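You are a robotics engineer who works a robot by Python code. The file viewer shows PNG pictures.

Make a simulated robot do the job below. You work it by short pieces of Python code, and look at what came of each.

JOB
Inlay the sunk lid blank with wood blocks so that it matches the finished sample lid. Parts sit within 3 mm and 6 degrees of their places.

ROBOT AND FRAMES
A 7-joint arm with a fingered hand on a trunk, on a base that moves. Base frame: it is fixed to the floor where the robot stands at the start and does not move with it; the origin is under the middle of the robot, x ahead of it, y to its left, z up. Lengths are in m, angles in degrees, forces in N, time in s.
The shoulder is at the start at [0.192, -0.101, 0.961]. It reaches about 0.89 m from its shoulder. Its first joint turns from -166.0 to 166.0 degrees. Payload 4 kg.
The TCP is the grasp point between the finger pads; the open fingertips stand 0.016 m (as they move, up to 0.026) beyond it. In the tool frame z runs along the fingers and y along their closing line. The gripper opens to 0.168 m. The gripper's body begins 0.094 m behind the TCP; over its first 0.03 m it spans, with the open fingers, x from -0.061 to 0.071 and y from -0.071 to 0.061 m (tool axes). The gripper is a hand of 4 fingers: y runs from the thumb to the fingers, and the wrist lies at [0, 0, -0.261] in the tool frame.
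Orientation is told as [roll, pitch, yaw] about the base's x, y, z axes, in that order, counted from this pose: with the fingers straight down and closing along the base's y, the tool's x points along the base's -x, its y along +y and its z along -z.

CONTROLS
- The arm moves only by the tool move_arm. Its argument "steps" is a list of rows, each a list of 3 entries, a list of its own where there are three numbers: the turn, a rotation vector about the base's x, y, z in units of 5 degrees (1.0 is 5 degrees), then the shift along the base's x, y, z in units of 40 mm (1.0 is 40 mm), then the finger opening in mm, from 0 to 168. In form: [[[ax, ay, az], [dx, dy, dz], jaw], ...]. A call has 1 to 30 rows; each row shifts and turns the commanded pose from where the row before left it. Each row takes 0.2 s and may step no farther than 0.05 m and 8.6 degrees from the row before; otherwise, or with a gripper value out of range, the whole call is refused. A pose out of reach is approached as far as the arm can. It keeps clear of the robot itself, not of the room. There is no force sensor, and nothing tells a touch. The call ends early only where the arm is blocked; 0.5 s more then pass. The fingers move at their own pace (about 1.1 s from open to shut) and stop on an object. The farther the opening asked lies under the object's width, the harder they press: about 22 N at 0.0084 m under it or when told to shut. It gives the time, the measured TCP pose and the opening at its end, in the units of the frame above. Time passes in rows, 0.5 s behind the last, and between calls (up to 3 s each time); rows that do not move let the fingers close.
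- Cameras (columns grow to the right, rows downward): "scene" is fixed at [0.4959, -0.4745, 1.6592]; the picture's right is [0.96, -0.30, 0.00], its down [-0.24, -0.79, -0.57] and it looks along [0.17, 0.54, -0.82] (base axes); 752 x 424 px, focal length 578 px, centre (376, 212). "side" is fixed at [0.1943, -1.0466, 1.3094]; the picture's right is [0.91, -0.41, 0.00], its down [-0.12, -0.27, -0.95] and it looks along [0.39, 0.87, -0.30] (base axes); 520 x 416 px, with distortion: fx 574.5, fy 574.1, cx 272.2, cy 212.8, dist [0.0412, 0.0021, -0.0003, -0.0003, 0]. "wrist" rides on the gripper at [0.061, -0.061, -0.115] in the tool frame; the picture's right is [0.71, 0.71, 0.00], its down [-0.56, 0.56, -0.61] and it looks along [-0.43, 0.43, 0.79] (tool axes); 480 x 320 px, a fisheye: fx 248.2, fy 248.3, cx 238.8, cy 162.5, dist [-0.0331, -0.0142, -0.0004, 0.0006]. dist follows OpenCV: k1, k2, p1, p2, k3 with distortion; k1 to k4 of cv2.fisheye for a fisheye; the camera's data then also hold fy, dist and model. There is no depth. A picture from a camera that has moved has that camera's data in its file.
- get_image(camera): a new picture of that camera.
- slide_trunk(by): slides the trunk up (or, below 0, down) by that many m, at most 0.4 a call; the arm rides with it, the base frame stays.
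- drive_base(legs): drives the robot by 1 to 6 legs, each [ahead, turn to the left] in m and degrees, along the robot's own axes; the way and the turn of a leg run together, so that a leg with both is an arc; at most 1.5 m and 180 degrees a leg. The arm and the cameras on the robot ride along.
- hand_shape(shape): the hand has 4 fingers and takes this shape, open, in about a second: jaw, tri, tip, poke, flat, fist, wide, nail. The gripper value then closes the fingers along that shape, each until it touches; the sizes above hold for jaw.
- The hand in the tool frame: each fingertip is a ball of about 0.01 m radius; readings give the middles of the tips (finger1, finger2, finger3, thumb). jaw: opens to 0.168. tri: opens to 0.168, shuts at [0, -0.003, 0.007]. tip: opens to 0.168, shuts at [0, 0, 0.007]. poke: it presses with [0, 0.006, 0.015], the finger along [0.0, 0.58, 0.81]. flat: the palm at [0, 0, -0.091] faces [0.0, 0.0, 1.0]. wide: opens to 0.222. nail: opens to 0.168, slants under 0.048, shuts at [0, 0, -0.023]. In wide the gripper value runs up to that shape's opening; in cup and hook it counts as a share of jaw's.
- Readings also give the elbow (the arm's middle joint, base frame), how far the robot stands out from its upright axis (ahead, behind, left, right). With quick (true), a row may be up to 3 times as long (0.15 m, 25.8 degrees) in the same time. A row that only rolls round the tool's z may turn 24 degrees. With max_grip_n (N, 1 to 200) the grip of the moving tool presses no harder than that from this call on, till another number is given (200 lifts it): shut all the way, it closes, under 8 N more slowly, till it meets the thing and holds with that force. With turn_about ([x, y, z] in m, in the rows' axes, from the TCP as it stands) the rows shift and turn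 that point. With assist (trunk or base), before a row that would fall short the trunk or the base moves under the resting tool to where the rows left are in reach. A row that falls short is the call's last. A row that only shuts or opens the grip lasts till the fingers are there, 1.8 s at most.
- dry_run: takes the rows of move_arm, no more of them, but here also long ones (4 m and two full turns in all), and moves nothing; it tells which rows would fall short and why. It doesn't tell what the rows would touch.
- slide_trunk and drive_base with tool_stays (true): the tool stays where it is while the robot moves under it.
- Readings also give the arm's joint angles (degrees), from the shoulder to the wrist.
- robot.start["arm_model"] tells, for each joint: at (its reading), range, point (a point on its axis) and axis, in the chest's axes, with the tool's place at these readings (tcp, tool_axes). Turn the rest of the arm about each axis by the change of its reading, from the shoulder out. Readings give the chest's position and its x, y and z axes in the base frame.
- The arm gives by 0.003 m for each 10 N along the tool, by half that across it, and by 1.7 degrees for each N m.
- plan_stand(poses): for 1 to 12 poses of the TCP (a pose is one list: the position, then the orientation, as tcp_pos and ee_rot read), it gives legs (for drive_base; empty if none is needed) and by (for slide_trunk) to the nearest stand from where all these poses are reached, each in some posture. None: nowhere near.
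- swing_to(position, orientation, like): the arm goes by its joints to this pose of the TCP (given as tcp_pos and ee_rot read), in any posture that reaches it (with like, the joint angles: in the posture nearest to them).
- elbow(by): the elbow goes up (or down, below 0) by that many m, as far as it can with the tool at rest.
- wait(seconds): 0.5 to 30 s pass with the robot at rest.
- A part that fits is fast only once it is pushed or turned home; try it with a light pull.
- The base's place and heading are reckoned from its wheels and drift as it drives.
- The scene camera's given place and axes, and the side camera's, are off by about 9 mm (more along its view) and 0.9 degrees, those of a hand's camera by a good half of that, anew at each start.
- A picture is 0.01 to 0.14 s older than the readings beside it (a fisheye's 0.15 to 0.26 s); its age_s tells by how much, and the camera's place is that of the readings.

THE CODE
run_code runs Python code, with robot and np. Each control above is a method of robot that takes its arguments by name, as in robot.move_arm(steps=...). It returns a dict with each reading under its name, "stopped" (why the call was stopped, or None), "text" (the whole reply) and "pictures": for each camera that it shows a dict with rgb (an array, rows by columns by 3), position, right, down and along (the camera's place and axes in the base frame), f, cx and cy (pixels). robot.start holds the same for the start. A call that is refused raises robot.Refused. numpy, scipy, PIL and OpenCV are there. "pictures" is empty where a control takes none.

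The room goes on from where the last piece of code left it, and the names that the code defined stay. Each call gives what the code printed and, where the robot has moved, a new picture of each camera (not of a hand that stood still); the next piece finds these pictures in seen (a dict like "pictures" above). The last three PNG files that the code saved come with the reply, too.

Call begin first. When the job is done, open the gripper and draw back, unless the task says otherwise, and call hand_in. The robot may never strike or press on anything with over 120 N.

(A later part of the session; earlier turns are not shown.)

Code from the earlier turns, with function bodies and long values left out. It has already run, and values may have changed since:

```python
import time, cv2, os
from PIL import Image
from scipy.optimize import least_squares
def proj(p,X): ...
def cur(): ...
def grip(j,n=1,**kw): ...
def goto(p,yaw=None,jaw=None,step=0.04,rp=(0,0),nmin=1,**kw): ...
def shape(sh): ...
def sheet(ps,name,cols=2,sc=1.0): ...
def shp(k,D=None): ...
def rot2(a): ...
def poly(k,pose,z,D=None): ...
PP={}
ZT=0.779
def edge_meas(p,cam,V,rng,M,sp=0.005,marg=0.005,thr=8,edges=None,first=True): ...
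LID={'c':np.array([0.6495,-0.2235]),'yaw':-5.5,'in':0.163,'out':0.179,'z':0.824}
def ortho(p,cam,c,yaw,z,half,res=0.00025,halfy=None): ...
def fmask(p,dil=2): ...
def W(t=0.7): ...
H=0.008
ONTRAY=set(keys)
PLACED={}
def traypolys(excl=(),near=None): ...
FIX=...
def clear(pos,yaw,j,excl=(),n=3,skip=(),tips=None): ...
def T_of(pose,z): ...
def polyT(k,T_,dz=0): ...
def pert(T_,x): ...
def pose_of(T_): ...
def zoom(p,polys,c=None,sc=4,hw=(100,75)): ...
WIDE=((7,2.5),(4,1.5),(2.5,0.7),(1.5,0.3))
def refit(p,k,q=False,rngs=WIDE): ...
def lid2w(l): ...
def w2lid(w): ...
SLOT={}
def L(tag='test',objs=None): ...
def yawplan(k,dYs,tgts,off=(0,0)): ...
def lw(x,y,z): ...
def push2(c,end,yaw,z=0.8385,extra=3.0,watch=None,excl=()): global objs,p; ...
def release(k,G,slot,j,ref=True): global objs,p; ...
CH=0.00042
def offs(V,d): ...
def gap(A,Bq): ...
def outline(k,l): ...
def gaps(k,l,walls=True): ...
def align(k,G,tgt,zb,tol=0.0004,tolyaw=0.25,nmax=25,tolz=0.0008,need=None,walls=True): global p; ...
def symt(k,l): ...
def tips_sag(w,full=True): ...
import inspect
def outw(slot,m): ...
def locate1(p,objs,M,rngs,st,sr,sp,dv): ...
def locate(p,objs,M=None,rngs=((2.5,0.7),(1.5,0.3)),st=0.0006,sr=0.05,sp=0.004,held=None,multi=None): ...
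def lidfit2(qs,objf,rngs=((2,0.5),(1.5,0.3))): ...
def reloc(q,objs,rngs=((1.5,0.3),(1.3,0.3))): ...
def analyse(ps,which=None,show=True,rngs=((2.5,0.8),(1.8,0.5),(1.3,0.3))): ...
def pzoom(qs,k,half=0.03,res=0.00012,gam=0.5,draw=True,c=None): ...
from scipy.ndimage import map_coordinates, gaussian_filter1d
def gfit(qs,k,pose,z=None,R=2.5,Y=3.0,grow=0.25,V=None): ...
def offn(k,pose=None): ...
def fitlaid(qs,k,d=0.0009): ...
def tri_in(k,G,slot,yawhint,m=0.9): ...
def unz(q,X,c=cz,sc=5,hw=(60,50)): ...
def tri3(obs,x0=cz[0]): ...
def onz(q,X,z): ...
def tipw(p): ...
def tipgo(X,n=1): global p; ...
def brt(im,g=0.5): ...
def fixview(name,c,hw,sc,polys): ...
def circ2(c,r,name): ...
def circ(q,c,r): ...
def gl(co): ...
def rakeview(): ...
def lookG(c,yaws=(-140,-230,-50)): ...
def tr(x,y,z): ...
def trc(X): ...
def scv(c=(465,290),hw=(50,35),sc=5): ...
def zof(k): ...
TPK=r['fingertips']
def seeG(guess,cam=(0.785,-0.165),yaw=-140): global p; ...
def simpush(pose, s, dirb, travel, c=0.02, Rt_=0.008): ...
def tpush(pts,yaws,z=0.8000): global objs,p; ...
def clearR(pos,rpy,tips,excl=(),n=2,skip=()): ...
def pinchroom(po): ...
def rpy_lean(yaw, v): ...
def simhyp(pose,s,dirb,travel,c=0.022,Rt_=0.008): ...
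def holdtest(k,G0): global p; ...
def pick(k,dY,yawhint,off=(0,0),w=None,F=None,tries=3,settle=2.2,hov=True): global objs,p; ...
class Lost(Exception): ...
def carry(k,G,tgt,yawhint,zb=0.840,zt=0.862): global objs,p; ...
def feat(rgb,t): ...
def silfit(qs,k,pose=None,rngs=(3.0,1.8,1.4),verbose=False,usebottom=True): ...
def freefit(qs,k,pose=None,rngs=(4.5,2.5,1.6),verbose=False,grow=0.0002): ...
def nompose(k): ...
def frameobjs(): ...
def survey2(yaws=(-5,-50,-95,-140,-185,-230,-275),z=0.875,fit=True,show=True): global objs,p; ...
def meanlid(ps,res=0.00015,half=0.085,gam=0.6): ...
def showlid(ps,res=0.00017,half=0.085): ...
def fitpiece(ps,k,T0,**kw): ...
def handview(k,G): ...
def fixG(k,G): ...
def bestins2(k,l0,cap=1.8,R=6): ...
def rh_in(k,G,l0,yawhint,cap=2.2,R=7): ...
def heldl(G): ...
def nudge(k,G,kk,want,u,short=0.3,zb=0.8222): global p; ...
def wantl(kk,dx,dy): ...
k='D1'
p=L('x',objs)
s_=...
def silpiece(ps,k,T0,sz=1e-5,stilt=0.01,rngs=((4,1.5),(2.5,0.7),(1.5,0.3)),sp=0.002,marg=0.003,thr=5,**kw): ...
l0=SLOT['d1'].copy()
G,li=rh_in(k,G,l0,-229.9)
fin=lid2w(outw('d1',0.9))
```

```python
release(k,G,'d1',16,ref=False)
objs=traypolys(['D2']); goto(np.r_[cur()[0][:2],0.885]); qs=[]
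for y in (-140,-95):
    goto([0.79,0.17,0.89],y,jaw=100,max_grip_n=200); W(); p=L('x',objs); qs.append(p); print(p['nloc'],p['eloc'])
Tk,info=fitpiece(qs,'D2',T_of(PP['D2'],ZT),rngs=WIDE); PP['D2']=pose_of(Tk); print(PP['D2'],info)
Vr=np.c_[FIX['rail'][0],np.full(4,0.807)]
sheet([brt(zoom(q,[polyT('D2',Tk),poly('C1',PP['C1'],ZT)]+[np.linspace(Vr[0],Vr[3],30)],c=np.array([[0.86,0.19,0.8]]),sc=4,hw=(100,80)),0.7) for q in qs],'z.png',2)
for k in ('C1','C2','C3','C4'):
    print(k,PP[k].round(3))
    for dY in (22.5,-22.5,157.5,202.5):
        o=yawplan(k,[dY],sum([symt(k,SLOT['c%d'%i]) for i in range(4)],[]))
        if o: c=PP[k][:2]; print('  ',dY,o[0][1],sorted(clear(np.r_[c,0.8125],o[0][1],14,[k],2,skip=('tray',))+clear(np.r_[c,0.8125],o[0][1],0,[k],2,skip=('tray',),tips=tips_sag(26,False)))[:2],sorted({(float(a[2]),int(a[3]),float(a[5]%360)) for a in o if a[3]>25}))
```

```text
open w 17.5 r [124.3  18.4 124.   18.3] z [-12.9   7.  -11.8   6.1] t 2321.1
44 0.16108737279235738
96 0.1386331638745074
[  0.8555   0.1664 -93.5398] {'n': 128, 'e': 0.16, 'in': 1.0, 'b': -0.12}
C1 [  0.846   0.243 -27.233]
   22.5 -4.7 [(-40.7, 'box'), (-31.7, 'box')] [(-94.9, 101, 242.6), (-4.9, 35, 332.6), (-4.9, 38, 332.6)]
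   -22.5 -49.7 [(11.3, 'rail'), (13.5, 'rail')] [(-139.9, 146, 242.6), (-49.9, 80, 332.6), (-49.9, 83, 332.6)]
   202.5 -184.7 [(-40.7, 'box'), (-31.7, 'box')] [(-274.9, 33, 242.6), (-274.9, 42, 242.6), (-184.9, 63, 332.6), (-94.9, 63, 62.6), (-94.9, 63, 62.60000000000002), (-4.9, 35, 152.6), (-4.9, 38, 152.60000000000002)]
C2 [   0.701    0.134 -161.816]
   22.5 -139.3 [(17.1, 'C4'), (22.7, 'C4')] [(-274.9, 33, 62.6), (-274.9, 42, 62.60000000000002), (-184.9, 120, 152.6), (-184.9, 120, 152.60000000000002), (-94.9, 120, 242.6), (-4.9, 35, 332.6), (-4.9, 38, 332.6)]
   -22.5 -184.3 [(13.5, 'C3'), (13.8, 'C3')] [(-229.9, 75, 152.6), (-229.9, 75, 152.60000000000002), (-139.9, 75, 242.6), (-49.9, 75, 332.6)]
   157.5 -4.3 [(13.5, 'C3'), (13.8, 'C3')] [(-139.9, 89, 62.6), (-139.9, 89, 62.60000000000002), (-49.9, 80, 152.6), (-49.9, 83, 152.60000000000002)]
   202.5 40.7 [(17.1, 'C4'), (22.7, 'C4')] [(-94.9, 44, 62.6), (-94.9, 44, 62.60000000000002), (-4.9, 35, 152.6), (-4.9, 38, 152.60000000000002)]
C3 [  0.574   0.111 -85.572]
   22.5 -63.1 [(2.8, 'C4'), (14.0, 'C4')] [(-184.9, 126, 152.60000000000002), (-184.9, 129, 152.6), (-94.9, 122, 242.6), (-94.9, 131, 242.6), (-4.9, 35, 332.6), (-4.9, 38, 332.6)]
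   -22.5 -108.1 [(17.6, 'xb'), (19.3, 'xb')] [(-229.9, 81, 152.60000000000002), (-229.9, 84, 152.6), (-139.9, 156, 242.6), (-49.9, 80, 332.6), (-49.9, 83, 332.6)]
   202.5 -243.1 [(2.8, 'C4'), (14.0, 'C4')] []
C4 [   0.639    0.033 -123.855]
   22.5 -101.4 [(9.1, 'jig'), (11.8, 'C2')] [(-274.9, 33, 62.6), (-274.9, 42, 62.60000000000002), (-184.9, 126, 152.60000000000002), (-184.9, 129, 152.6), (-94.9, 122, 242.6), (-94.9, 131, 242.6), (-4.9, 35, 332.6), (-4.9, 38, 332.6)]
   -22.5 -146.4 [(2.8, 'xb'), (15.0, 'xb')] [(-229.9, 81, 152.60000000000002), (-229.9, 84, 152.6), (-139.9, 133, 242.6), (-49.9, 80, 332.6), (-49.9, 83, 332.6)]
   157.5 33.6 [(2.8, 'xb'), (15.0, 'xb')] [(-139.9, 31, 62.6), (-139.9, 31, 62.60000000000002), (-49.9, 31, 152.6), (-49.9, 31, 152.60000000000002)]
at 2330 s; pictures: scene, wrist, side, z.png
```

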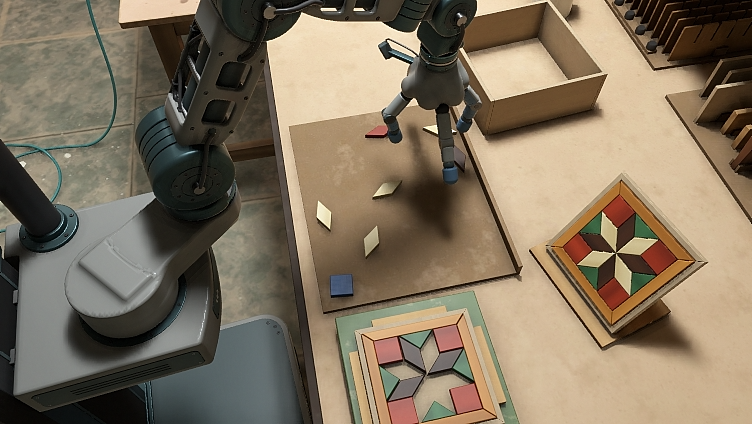

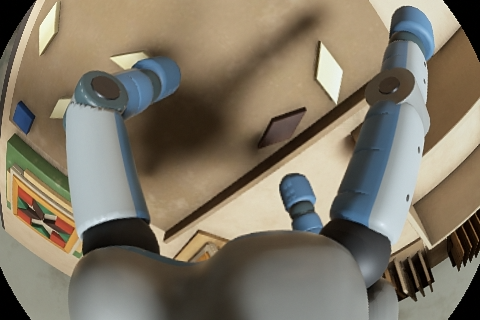

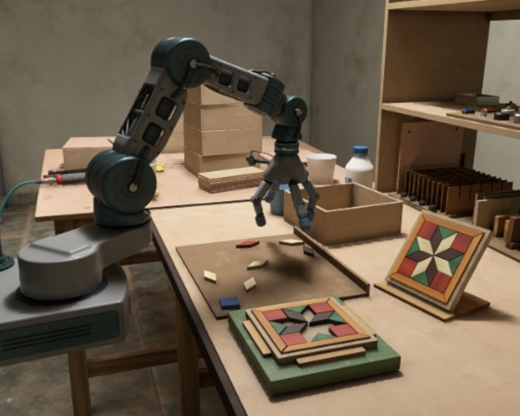

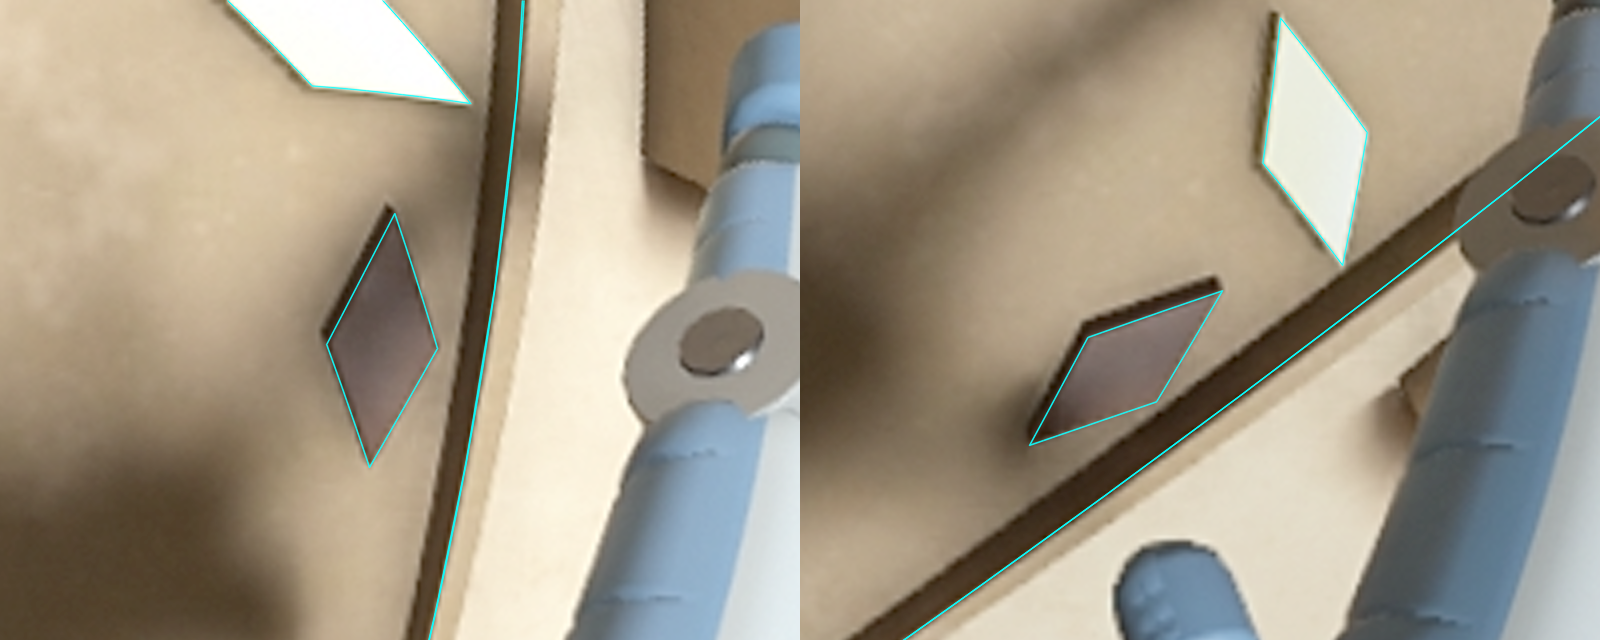

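```python
wp=[(0.8635,0.125),(0.863,0.134),(0.8565,0.1405),(0.849,0.1485),(0.842,0.158)]
for yw in (20,0,-20,-40,-160,-180): print(yw,[clear(np.r_[c_,0.8095],yw,0,['D2'],2,tips=TPK,skip=('tray',)) for c_ in (wp[0],wp[1],wp[-1])])
def room(k,po,dY):
    c=po[:2]; y=po[2]+dY; return sorted(clear(np.r_[c,0.8125],y,14,[k],2,skip=('tray',))+clear(np.r_[c,0.8125],y,0,[k],2,skip=('tray',),tips=tips_sag(26,False))+clear(np.r_[c,0.822],y,34,[k],2,skip=('tray',)))[:2]
for po in ([0.8455,0.1755,-121],[0.842,0.179,-130],[0.845,0.175,-110]): print(po,room('D2',np.array(po),22.5),room('D2',np.array(po),-22.5))
```

```text
20 [[(-1.5, 'rail'), (43.5, 'box')], [(-0.5, 'rail'), (34.5, 'box')], [(15.9, 'box'), (20.7, 'rail')]]
0 [[(1.1, 'rail'), (51.8, 'C1')], [(2.2, 'rail'), (48.6, 'C1')], [(20.3, 'rail'), (38.2, 'box')]]
-20 [[(3.3, 'rail'), (30.3, 'box')], [(4.4, 'rail'), (30.0, 'box')], [(20.5, 'rail'), (42.4, 'C1')]]
-40 [[(3.6, 'rail'), (16.2, 'box')], [(4.8, 'rail'), (10.5, 'box')], [(21.7, 'rail'), (27.6, 'box')]]
-160 [[(3.9, 'rail'), (32.2, 'box')], [(5.0, 'rail'), (32.3, 'box')], [(16.0, 'box'), (20.6, 'rail')]]
-180 [[(2.4, 'rail'), (27.2, 'box')], [(3.5, 'rail'), (25.6, 'box')], [(20.2, 'rail'), (29.8, 'box')]]
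[0.8455, 0.1755, -121] [(0.9, 'rail'), (2.5, 'rail')] [(-22.9, 'box'), (-22.9, 'box')]
[0.842, 0.179, -130] [(4.4, 'rail'), (5.2, 'rail')] [(-29.3, 'box'), (-29.3, 'box')]
[0.845, 0.175, -110] [(1.4, 'rail'), (2.9, 'rail')] [(-7.2, 'box'), (-7.2, 'box')]
at 2330 s; pictures: none, as the robot has not moved
```

```python
goto([0.78,0.12,0.89],-20); shape('poke'); grip(0,max_grip_n=3); W(1.5)
ONTRAY.discard('D2')
wp=[(0.8630,0.1245),(0.8625,0.134),(0.856,0.141),(0.848,0.149),(0.839,0.157),(0.831,0.165)]
tpush(wp,[-20]*6,z=0.8095)
ONTRAY.add('D2')
def seeD(k,guess,cam,yaw,z=0.875):
    global p
    t,_=cur(); goto(np.r_[t[:2],z]); goto(np.r_[cam,z],yaw); W(); p=L('x',traypolys([k]))
    c=np.array(guess[:2]); im=ortho(p,p['C'],c,0,ZT,0.06,0.0004).astype(float); Image.fromarray(cv2.resize(brt(im.astype(np.uint8),0.7),None,fx=3,fy=3)).save('z.png')
seeD('D2',(0.835,0.18),(0.81,0.13),-140)
```

```text
dn [0.8636 0.1256 0.8087] 0.8101 [-0.04  0.   -0.07] 14 0.23
 dn [0.863  0.1242 0.8086] 0.8095 [-0.02  0.01 -0.07] 15 0.17
 at [0.8641 0.1325 0.8087] [ 0.06 -0.04]
 at [0.8542 0.1414 0.8085] [ 0.05 -0.04]
 at [0.849  0.1491 0.8104] [ 0.01 -0.06]
 at [0.8376 0.1562 0.8097] [ 0.05 -0.01]
 at [0.8304 0.1667 0.8103] [0.09 0.03]
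at 2361 s; pictures: scene, wrist, side, z.png
```

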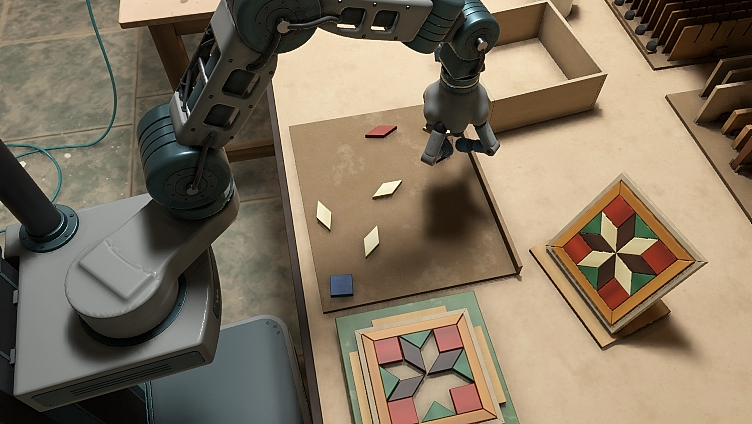

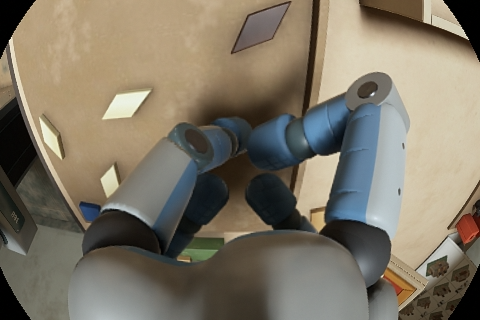

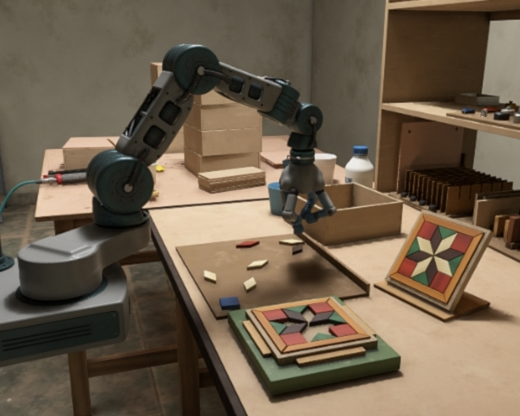

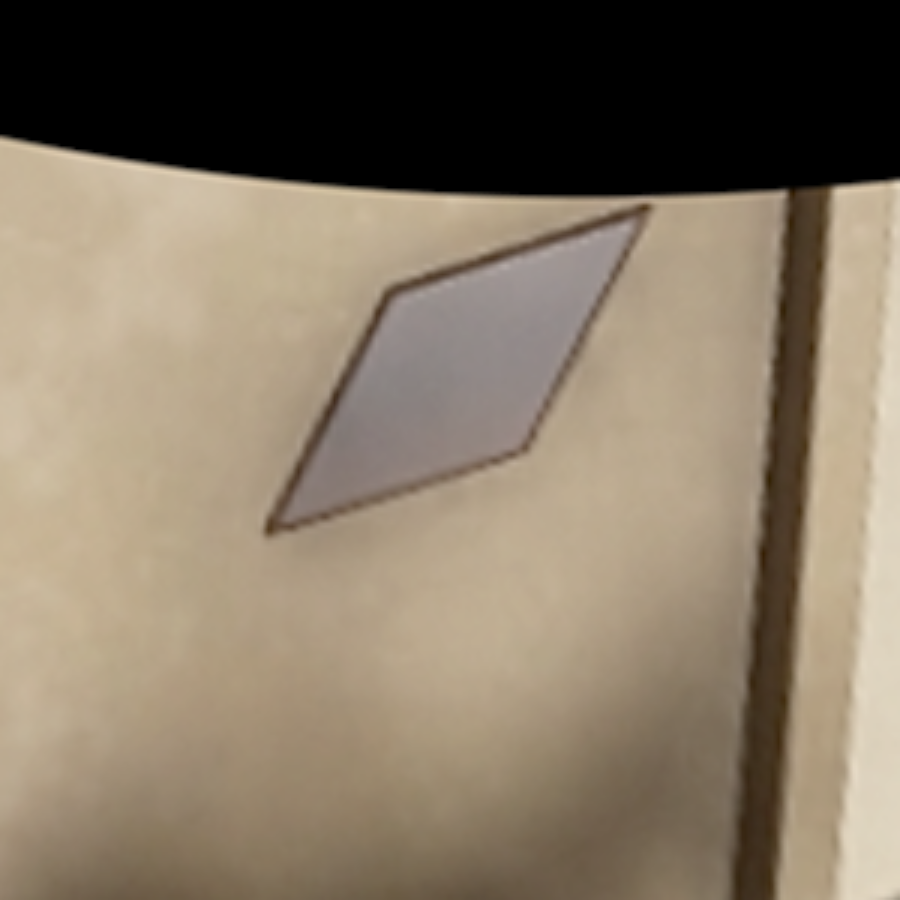

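```python
PP['D2']=np.array([0.8362,0.1905,-139.4]); refit(p,'D2'); print(PP['D2'])
for dY in (22.5,-22.5): print(dY,room('D2',PP['D2'],dY))
for po in ([0.826,0.185,-139],[0.83,0.19,-130],[0.828,0.192,-120],[0.82,0.17,-139],[0.825,0.2,-139]): print(po,room('D2',np.array(po),22.5))
```

```text
D2 moved [-0.12 -0.35 -0.35] {'n': 60, 'e': 0.16, 'in': 1.0, 'b': -0.15}
[   0.8361    0.1902 -139.7516]
22.5 [(-4.0, 'rail'), (5.0, 'rail')]
-22.5 [(-31.2, 'box'), (-31.2, 'box')]
[0.826, 0.185, -139] [(5.5, 'rail'), (7.4, 'rail')]
[0.83, 0.19, -130] [(13.6, 'rail'), (15.9, 'rail')]
[0.828, 0.192, -120] [(14.5, 'rail'), (16.9, 'rail')]
[0.82, 0.17, -139] [(10.3, 'rail'), (10.4, 'rail')]
[0.825, 0.2, -139] [(7.6, 'rail'), (8.5, 'rail')]
at 2361 s; pictures: none, as the robot has not moved
```

```python
wp=[(0.8265,0.2150),(0.8275,0.208),(0.8265,0.199),(0.825,0.190),(0.8245,0.184)]
print([clear(np.r_[c_,0.8095],-140,0,['D2'],2,tips=TPK,skip=('tray',)) for c_ in (wp[0],wp[-1])],clear(np.r_[wp[0],0.86],-140,0,['D2'],2,tips=TPK,skip=('tray',)))
ONTRAY.discard('D2'); tpush(wp,[-140]*5,z=0.8095); ONTRAY.add('D2')
seeD('D2',(0.833,0.17),(0.81,0.135),-140)
```

```text
[[(10.3, 'C1'), (33.1, 'box')], [(33.2, 'rail'), (34.7, 'C1')]] [(38.2, 'box'), (47.3, 'C1')]
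 dn [0.8261 0.2156 0.8098] 0.8101 [-0.04 -0.05 -0.04] 77 0.3
 dn [0.8258 0.2148 0.8086] 0.8095 [ 0.02 -0.01 -0.06] 78 0.25
 at [0.8275 0.2069 0.8091] [-0.05 -0.06]
 at [0.8265 0.1976 0.8104] [ 0.01 -0.02]
 at [0.8241 0.1904 0.8096] [ 0.05 -0.07]
 at [0.8257 0.1846 0.808 ] [-0.03 -0.03]
at 2382 s; pictures: scene, wrist, side, z.png
```

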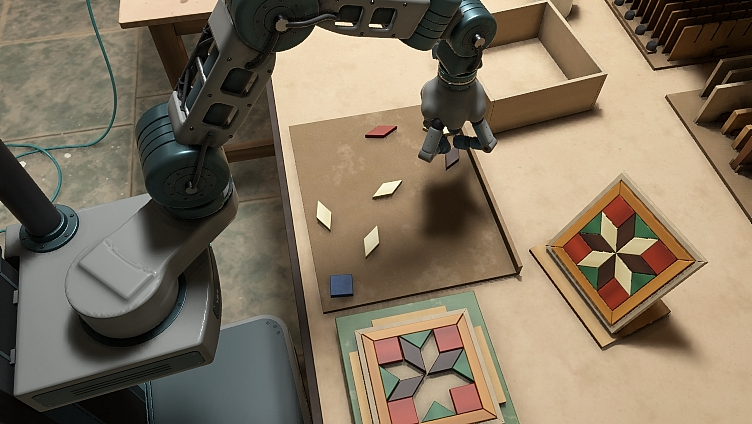

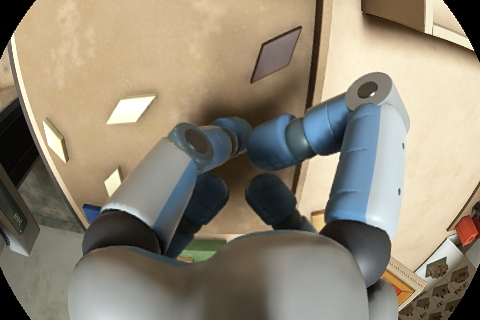

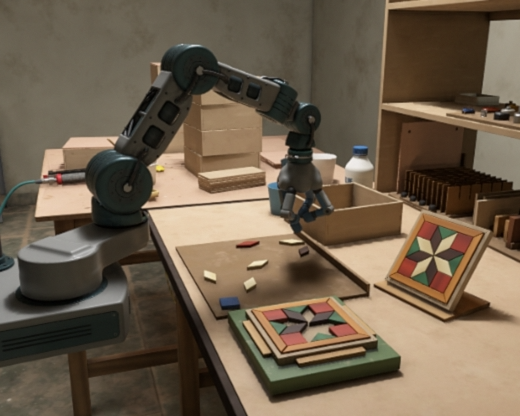

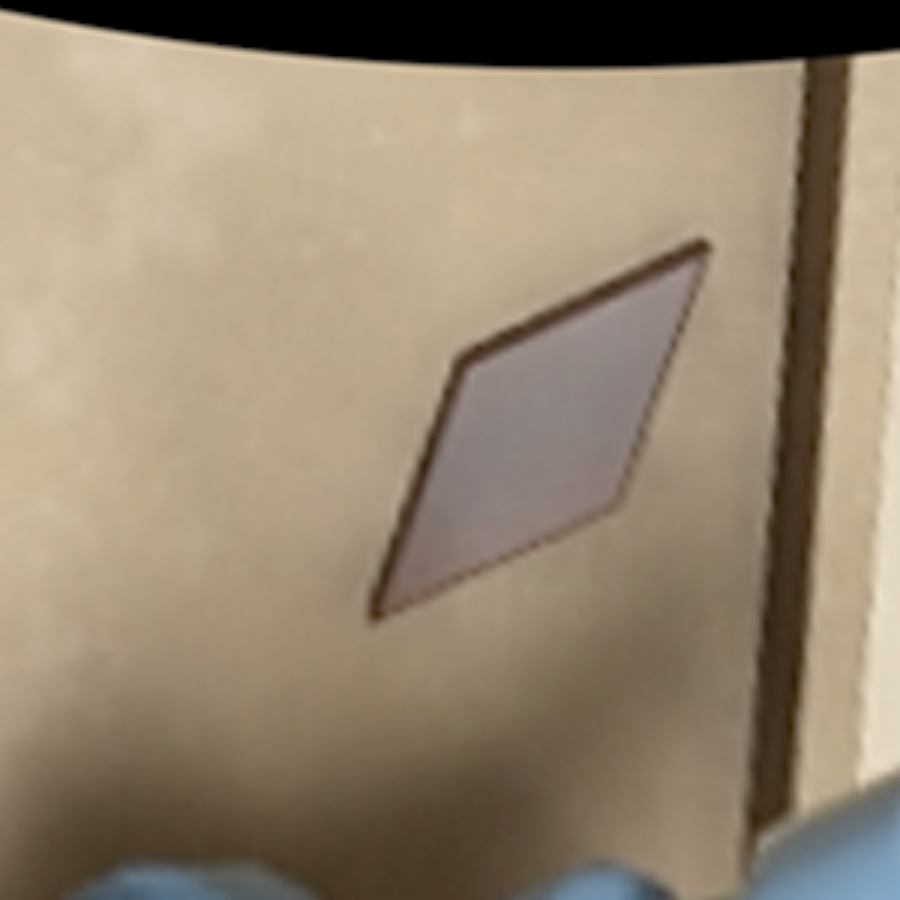

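```python
PP['D2']=np.array([0.8454,0.1719,-131.8]); refit(p,'D2'); V_=poly('D2',PP['D2'],0)[:,:2]; print(V_.round(4))
cn=V_[np.argmax(V_@[0.7,-0.7])]; u_=PP['D2'][:2]-cn; u_/=np.linalg.norm(u_); a_=np.array([-0.85,0.53])
wp=[cn+[0.0085,-0.012],cn-u_*0.008,cn-u_*0.008+a_*0.009,cn-u_*0.008+a_*0.018,cn-u_*0.008+a_*0.026]
print(np.round(wp,4),[clear(np.r_[c_,0.8095],-20,0,['D2'],2,tips=TPK,skip=('tray',)) for c_ in (wp[0],wp[1],wp[-1])])
goto([0.79,0.13,0.875],-20)
ONTRAY.discard('D2'); tpush(wp,[-20]*5,z=0.8095); ONTRAY.add('D2')
seeD('D2',(0.825,0.185),(0.80,0.15),-140)
```

```text
D2 moved [-0.17 -0.15 -0.33] {'n': 64, 'e': 0.16, 'in': 1.0, 'b': -0.17}
[[0.8226 0.1468]
 [0.8556 0.1624]
 [0.8678 0.1967]
 [0.8349 0.1811]]
[[0.8641 0.1504]
 [0.8615 0.157 ]
 [0.8539 0.1618]
 [0.8462 0.1666]
 [0.8394 0.1708]] [[(4.5, 'rail'), (28.7, 'box')], [(7.6, 'rail'), (31.1, 'box')], [(21.2, 'rail'), (37.1, 'C1')]]
 dn [0.8634 0.1513 0.8104] 0.8106 [0.04 0.02 0.1 ] 19 0.06
 dn [0.8644 0.1521 0.8087] 0.8095 [-0.14 -0.01  0.1 ] 18 0.09
 at [0.8621 0.1547 0.8096] [ 0.01 -0.  ]
 at [0.8531 0.1623 0.8087] [0.07 0.03]
 at [0.8461 0.1656 0.8099] [-0.07  0.04]
 at [0.8393 0.1714 0.8094] [-0.08  0.03]
at 2409 s; pictures: scene, wrist, side, z.png
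```

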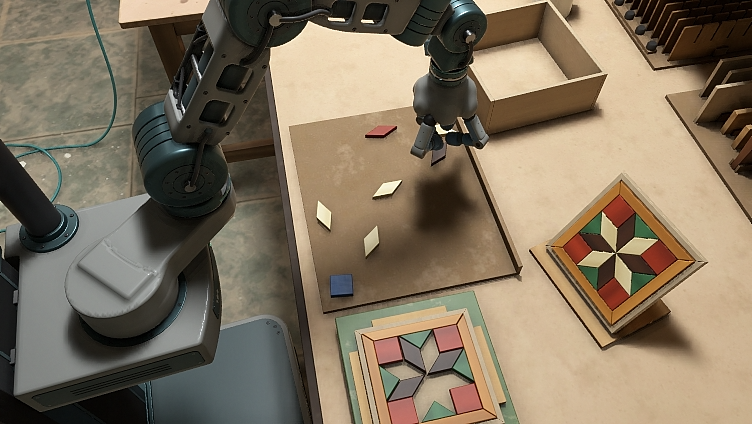

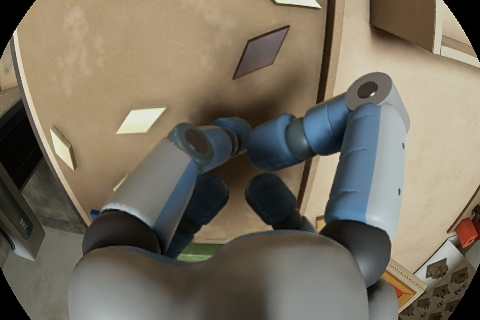

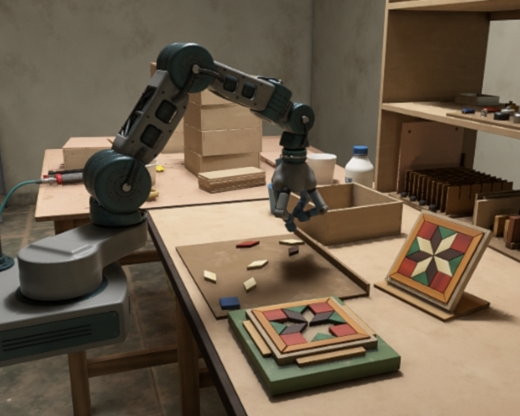

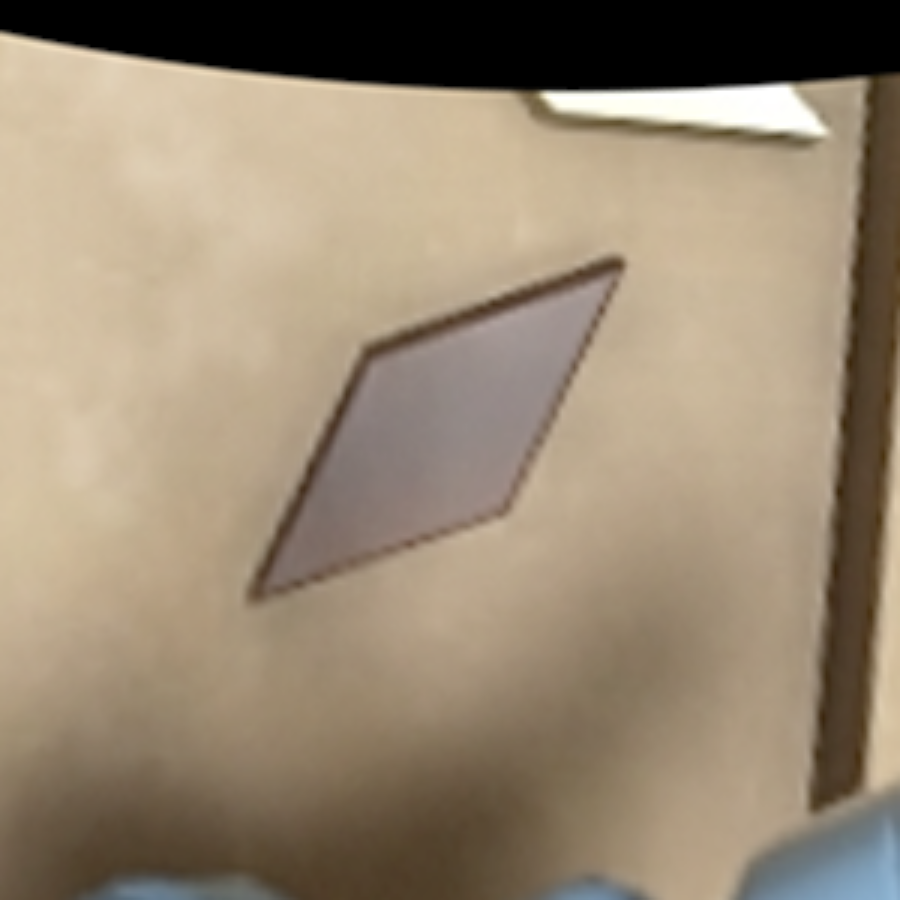

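```python
PP['D2']=np.array([0.8235,0.187,-137.6]); refit(p,'D2'); print(room('D2',PP['D2'],22.5))
goto([0.75,0.05,0.875]); goto(lw(15,-39,0.875),-95)
push2((15.0,-40.0),(20.8,-41.5),-95,extra=1.0,excl=('R2',))
push2((-34.7,16.0),(-39.6,11.1),-230,extra=1.0,excl=('G3',))
```

```text
D2 moved [-0.08 -0.03 -0.36] {'n': 64, 'e': 0.08, 'in': 1.0, 'b': -0.1}
[(9.9, 'rail'), (10.3, 'rail')]
 down [ 14.7432 -40.1698   0.8395]
  at [ 16.6842 -40.6696   0.8383] cmd [ 17.2 -40.7] [-0.3  0.4  7. ]
  at [ 19.6721 -41.2388   0.8383] cmd [ 19.6 -41.2] [-0.3  0.4  7. ]
  at [ 21.575  -41.6362   0.8393] cmd [ 20.8 -41.5] [-0.3  0.4  7. ]
 down [-34.6371  15.2423   0.8383]
  at [-35.8801  13.5211   0.8373] cmd [-36.6  13.6] [-0.3  0.4  7. ]
  at [-37.5674  12.475    0.8374] cmd [-38.7  12.3] [-0.3  0.4  7. ]
  at [-39.3317  11.5099   0.8372] cmd [-40.7  10.9] [-0.3  0.4  7. ]
  at [-39.4881  10.638    0.8381] cmd [-41.   10.5] [-0.3  0.4  7. ]
at 2442 s; pictures: scene, wrist, side
```

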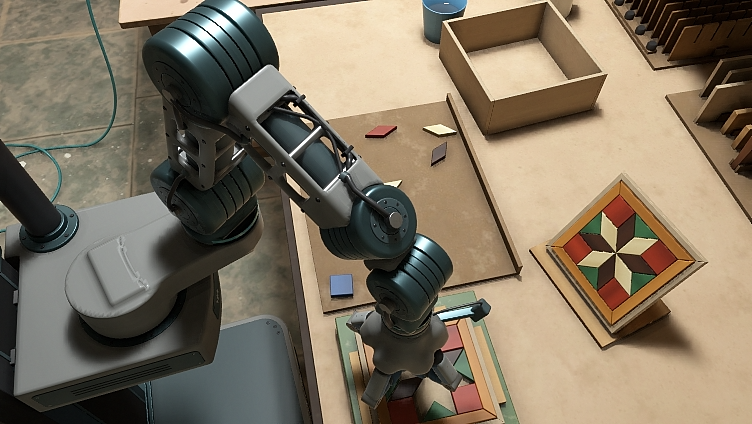

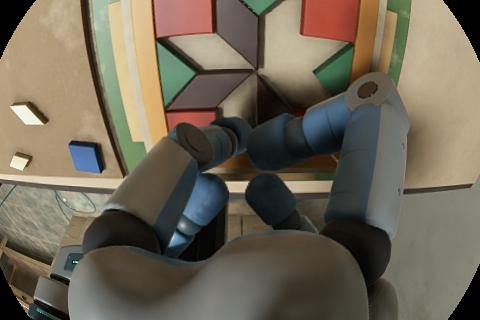

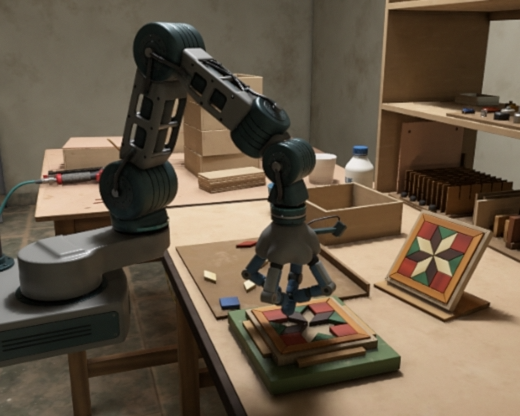

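```python
goto(np.r_[cur()[0][:2],0.88]); shape('tip'); grip(168,max_grip_n=200)
def meanfit(ps,res=0.00015,half=0.087,ks=None,verbose=False,start=nompose):
    im=meanlid(ps,res,half,gam=1).astype(np.float32); lg=np.log(im+15); N0=im.shape[0]; out={}
    def samp(X): 
        c=np.array([(half-X[...,1])/res-0.5,(X[...,0]+half)/res-0.5]); return np.stack([map_coordinates(lg[...,i],c.reshape(2,-1),order=1,mode='nearest').reshape(X.shape[:-1]) for i in range(3)],-1)
    for k in (ks or [a for a in PLACED if a[0]!='S']):
        l=w2lid(PP[k]); Vl=shp(k); gr=0
        for rng in (2.0,1.2,0.9):
            ts=np.arange(-rng-1,rng+1.01,0.05); A_=[];b_=[];tag=[]
            for e in range(len(Vl)):
                a,b=(Vl[[e,(e+1)%len(Vl)]]@rot2(l[2]).T+l[:2]); Ln=np.linalg.norm(b-a); d=(b-a)/Ln; n=np.array([d[1],-d[0]]); m=0.003 if k[0]=='R' else 0.0055; bs=np.linspace(m,Ln-m,5)
                for s0,s1 in zip(bs[:-1],bs[1:]):
                    pf=samp(a+np.linspace(s0,s1,12)[:,None,None]*d+(ts[None,:,None]+gr)/1000*n).mean(0); g=np.linalg.norm(gaussian_filter1d(pf,4,axis=0,order=1),axis=1)*20; ok=np.abs(ts)<=rng
                    pk=[i for i in range(2,len(g)-2) if ok[i] and g[i]>=g[i-1] and g[i]>g[i+1] and g[i]>max(0.08,0.3*g[ok].max())]
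                    if not pk: continue
                    r=(a+(s0+s1)/2*d-l[:2])*1000; A_.append([n[0],n[1],np.radians(n[1]*r[0]-n[0]*r[1]),1]); b_.append(ts[pk[0]]); tag.append(e)
            A_=np.array(A_); b_=np.array(b_); so=least_squares(lambda x:np.r_[A_@x-b_,x[:3]*0.03,(gr+x[3])*0.3],np.zeros(4),loss='soft_l1',f_scale=0.2); x=so.x; l=l+x[:3]*[.001,.001,1]; gr+=x[3]
        PP[k]=lid2w(l); o=offn(k); rs=b_-A_@x; out[k]=o
        print(k,PLACED[k],o,'|%.2f|'%np.hypot(*o[:2]),'size',round(gr,2),'n',len(b_),'rms',round(float(np.sqrt((rs**2).mean())),2),[round(float(np.median(rs[np.array(tag)==e])),2) for e in sorted(set(tag))] if verbose else '')
    return out
ps=survey2(fit=False,show=False); meanfit(ps,verbose=True); showlid(ps)
```

```text
lid [ 0.6461 -0.2251] -4.93 from start [-3.3 -2.5] 0.49 [[-0.2, 0.8, 0.1], [-0.1, -0.5, -0.5], [0.1, 0.1, -0.0], [-0.1, -0.5, -0.0], [0.0, -0.7, 0.4], [0.1, 0.5, 1.2], [0.2, 0.2, -0.4]]
[0.19, 0.16, 0.18, 0.17, 0.19, 0.18, 0.22]
S2 s1 [ 0.31  0.42 -0.  ] {'n': 948, 'e': 0.14, 'in': 0.95}
S1 s0 [ 0.27 -0.17 -0.02] {'n': 972, 'e': 0.14, 'in': 0.95}
S4 s2 [-0.31  0.79 -0.09] {'n': 921, 'e': 0.16, 'in': 0.95}
S3 s3 [ 0.34 -0.33 -0.05] {'n': 783, 'e': 0.29, 'in': 0.84}
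R3 r0 [0.49 0.47 0.93] |0.68| size -0.28 n 16 rms 0.23 [0.1, -0.18, 0.17, -0.32]
R2 r3 [ 0.85 -0.61  0.  ] |1.05| size -0.61 n 16 rms 0.14 [0.03, -0.02, -0.01, -0.03]
R4 r2 [-0.81 -0.36  0.43] |0.89| size -0.37 n 16 rms 0.17 [-0.21, 0.14, -0.13, 0.17]
R1 r1 [-0.48  0.68  0.02] |0.83| size -0.2 n 16 rms 0.14 [-0.09, 0.09, -0.07, 0.08]
G2 g1 [ 0.47  0.6  -0.18] |0.76| size 0.04 n 12 rms 0.07 [0.0, -0.01, 0.0]
G3 g2 [-0.58 -0.92 -0.15] |1.09| size 0.06 n 12 rms 0.04 [-0.01, -0.02, -0.01]
G4 g3 [ 1.76 -0.53  0.27] |1.84| size 0.03 n 12 rms 0.18 [-0.03, 0.02, 0.02]
G1 g0 [ 0.4   0.52 -0.09] |0.66| size 0.0 n 12 rms 0.05 [-0.01, 0.0, 0.0]
D3 d2 [-0.51 -0.32  0.74] |0.60| size -0.14 n 16 rms 0.09 [0.01, 0.0, 0.01, 0.0]
D4 d0 [ 1.35 -0.16  0.72] |1.36| size -0.76 n 16 rms 0.09 [0.02, -0.02, 0.02, -0.06]
D1 d1 [0.81 0.94 0.71] |1.24| size -0.24 n 16 rms 0.14 [-0.03, -0.01, -0.06, 0.01]
at 2461 s; pictures: scene, wrist, side, s.png
```

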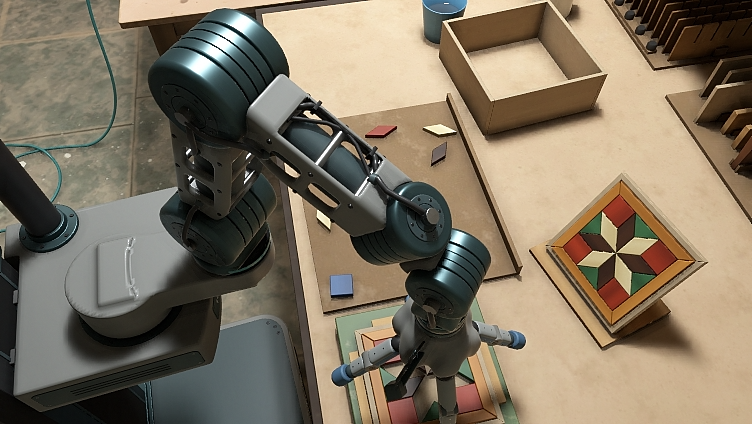

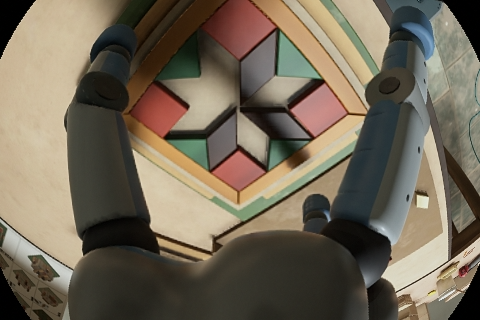

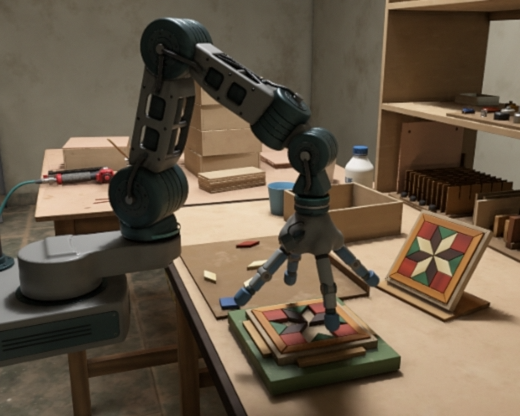

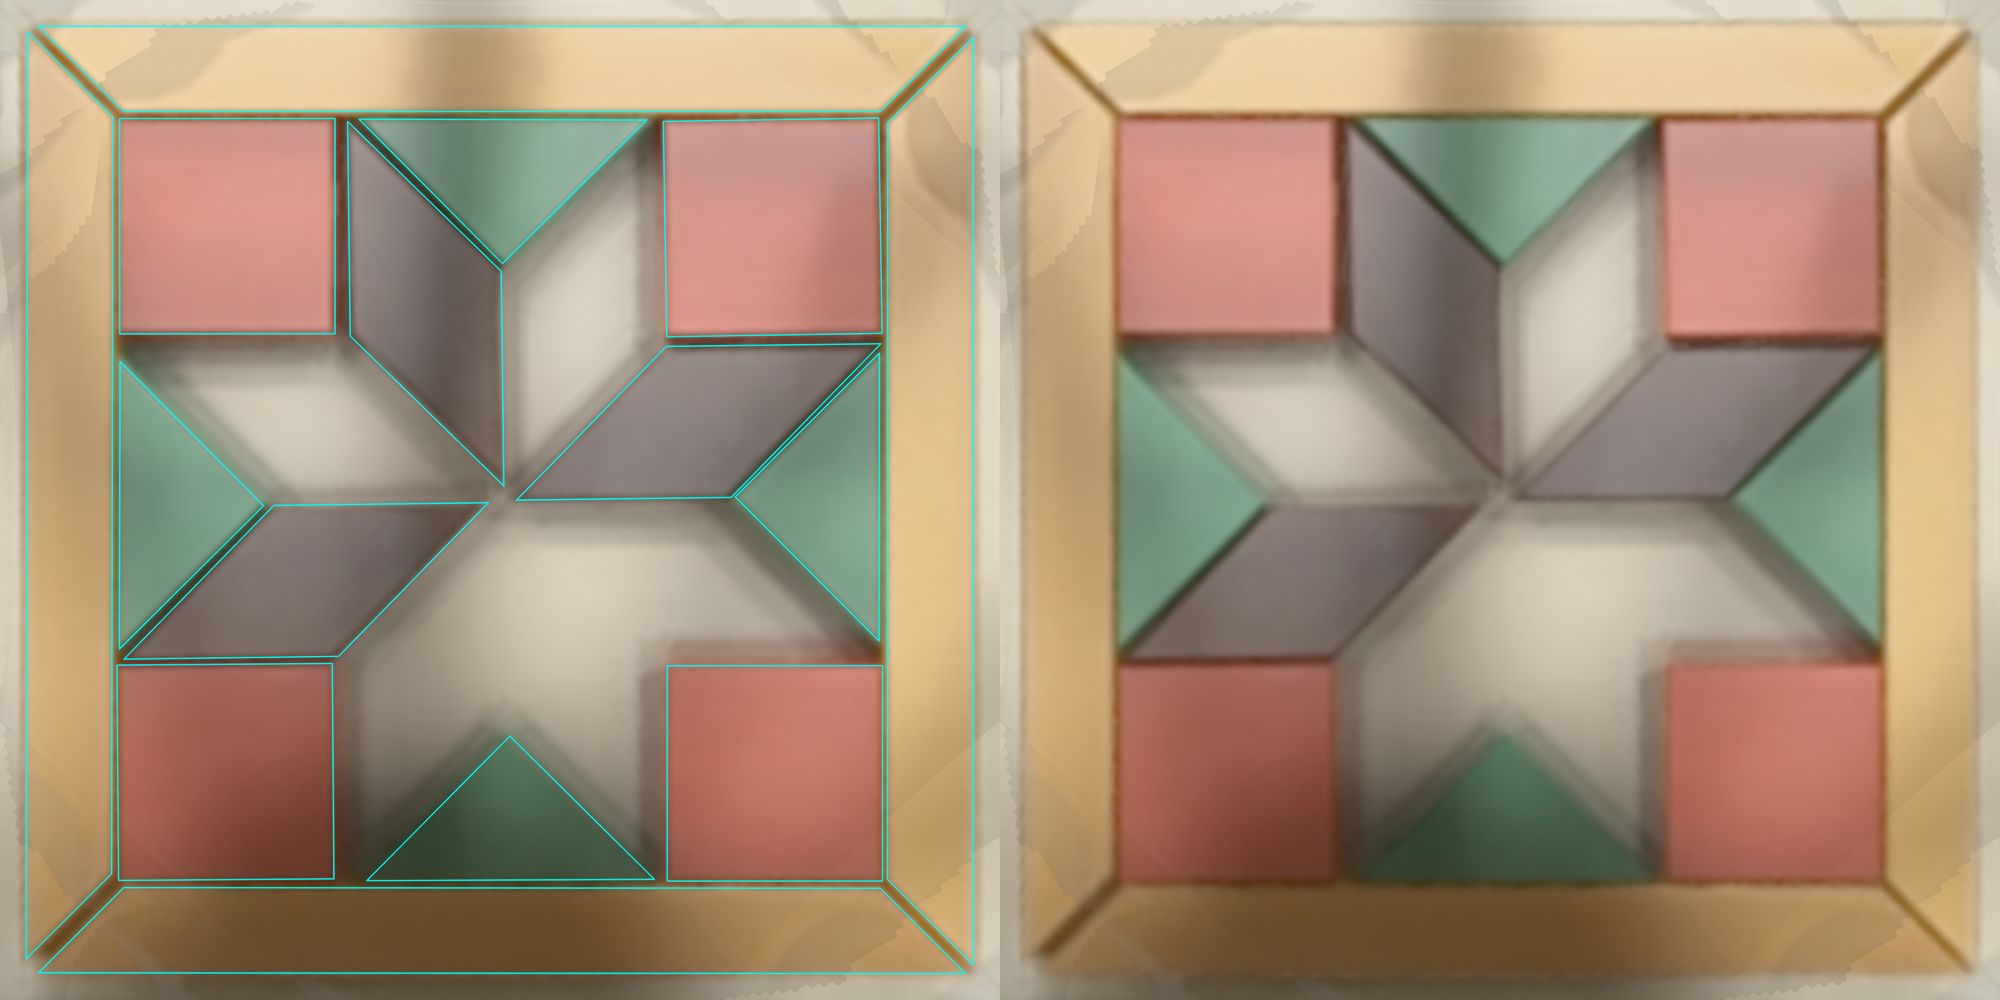

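```python
PP['G4']=lid2w(wantl('G4',1.3,-0.5))
l=bestins2('D2',SLOT['d3'],2.2,7); print(np.round((l-SLOT['d3'])*1000,1),gaps('D2',l))
k='D2'; goto(np.r_[LID['c'],0.885],-100,jaw=34); G=pick(k,22.5,-115.5,tries=3); print(G is not None)
if G is not None: G=fixG(k,G); Image.fromarray(handview(k,G)).save('z.png')
```

```text
[-0.2  0.7  0. ] {'S3': 1.71, 'R2': 1.42, 'G4': 0.67, 'D3': 0.91, 'D4': 0.67, 'D1': 1.46}
D2 moved [0.26 0.5  0.55] {'n': 37, 'e': 0.07, 'in': 1.0, 'b': -0.03}
[-40.8, 31.1, 37.6, 87.6, -0.5, 54.5, 35.4]
 down [-0.1  0.  13. ] w 14.1 r [123.9  16.1 124.3  16.1] z [-11.7   5.2 -14.    6.4] t 2478.0
 moved in closing (piece axes) [0.09 0.1 ] -0.27
 shut [ 0.02 -0.27 14.46] yaw -157.26 tilt [-0.1 -0.1] w 5.3 r [106.4  12.5 107.4  13.1] z [ 0.4  6.6 -0.5  6.9] t 2480.9
 lift [0.8236 0.1863 0.8231] [-0.1  -0.39 14.46] yaw -157.15 tilt [-0.1 -0.1] {'n': 26, 'e': 0.05, 'in': 1.0, 'b': 0.0} w 5.4 r [106.4  12.5 107.4  13.1] z [ 0.4  6.6 -0.5  6.9] t 2482.9 HELD
 test [-0.11 -0.39 14.46] yaw -157.20 tilt [-0.1 -0.1] {'n': 27, 'e': 0.06, 'in': 1.0, 'b': -0.02} w 5.4 r [106.4  12.5 107.4  13.1] z [ 0.4  6.6 -0.5  6.9] t 2486.7 OK
True
 fixG [-0.11 -0.39 14.46] yaw -157.20 tilt [-0.1 -0.1] {'n': 27, 'e': 0.06, 'in': 1.0, 'b': -0.02}
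at 2487 s; pictures: scene, wrist, side, z.png
```

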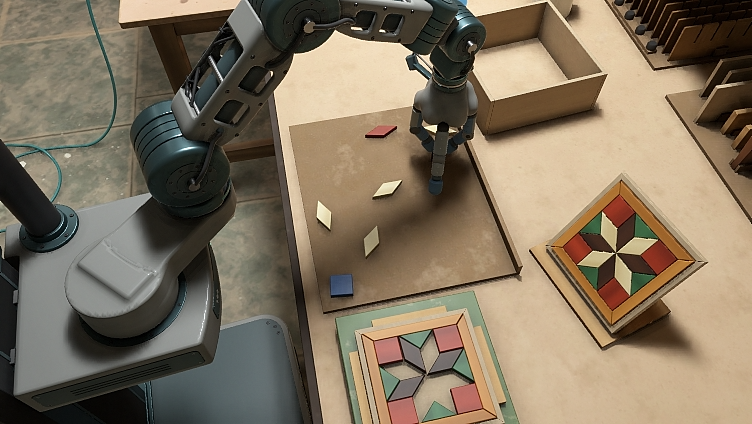

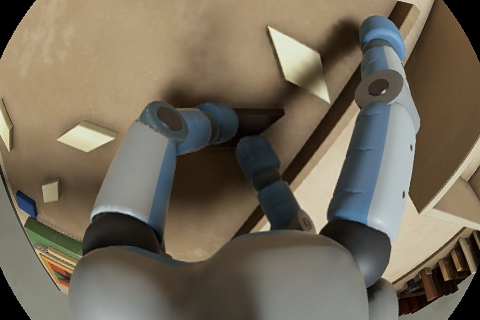

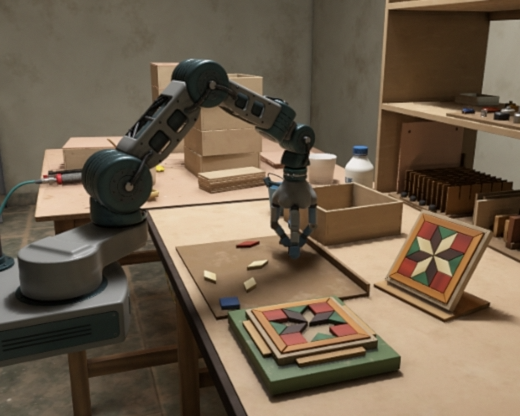

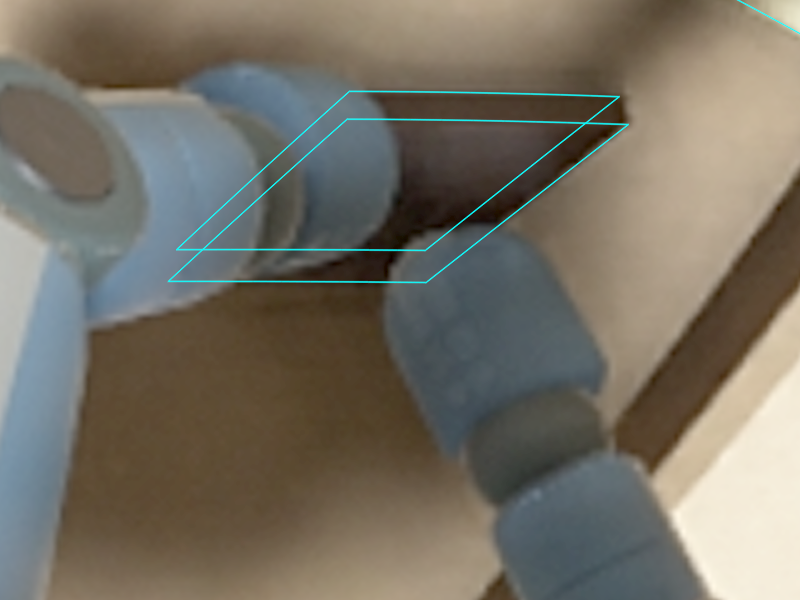

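```python
def outline(k,l):
    V=offs(poly(k,l,0),CH)[:,:2]
    if k[0] not in 'CDG': return V
    out=[]
    for i in range(len(V)):
        a=V[i-1]-V[i]; b=V[(i+1)%len(V)]-V[i]; a/=np.linalg.norm(a); b/=np.linalg.norm(b)
        if a@b>0.5: out+=[V[i]+a*0.0008,V[i]+b*0.0008]
        else: out.append(V[i])
    return np.array(out)
l0=SLOT['d3'].copy(); G,li=rh_in(k,G,l0,-49.9); Image.fromarray(handview(k,G)).save('z.png')
```

```text
insert at [-0.5  1.4  0. ] {'S3': 2.97, 'R2': 1.7, 'G4': 0.96, 'D3': 1.18, 'D4': 0.95, 'D1': 1.18}
w 5.4 r [106.4  12.5 107.4  13.1] z [ 0.4  6.6 -0.5  6.9] t 2495.8 [0.3, 47.3, 15.6, 114.5, 0.2, 49.9, -88.0]
[-0.11 -0.39 14.46] yaw -157.20 tilt [-0.1 -0.1] | [-0.08 -0.31 14.46] yaw -157.20 tilt [-0.1 -0.1] {'n': 22, 'e': 0.08, 'in': 0.91, 'b': 0.02}
align 2 [-0.09  0.55 -0.06] bottom 0.8302 {'R2': 1.79, 'G4': 1.25, 'D3': 1.13, 'D4': 0.6, 'D1': 0.81} 360 0.34
lower 0.8268 bottom 0.828 err [-0.93  0.76 -0.07] seen [-0.88  0.81  0.11] {'n': 14, 'e': 0.07, 'in': 0.93, 'b': 0.11} {'R2': 2.63, 'G4': 0.8, 'D3': 0.29, 'D4': 1.04, 'D1': 1.24}
lower 0.8225 bottom 0.8216 err [-1.77  0.86 -0.07] seen [-3.9   1.94 -5.07] {'n': 22, 'e': 0.48, 'in': 0.59, 'b': -0.16} {'G4': 0.27, 'D3': -0.55, 'D4': 1.57, 'D1': 1.76}
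at 2502 s; pictures: scene, wrist, side, z.png
```

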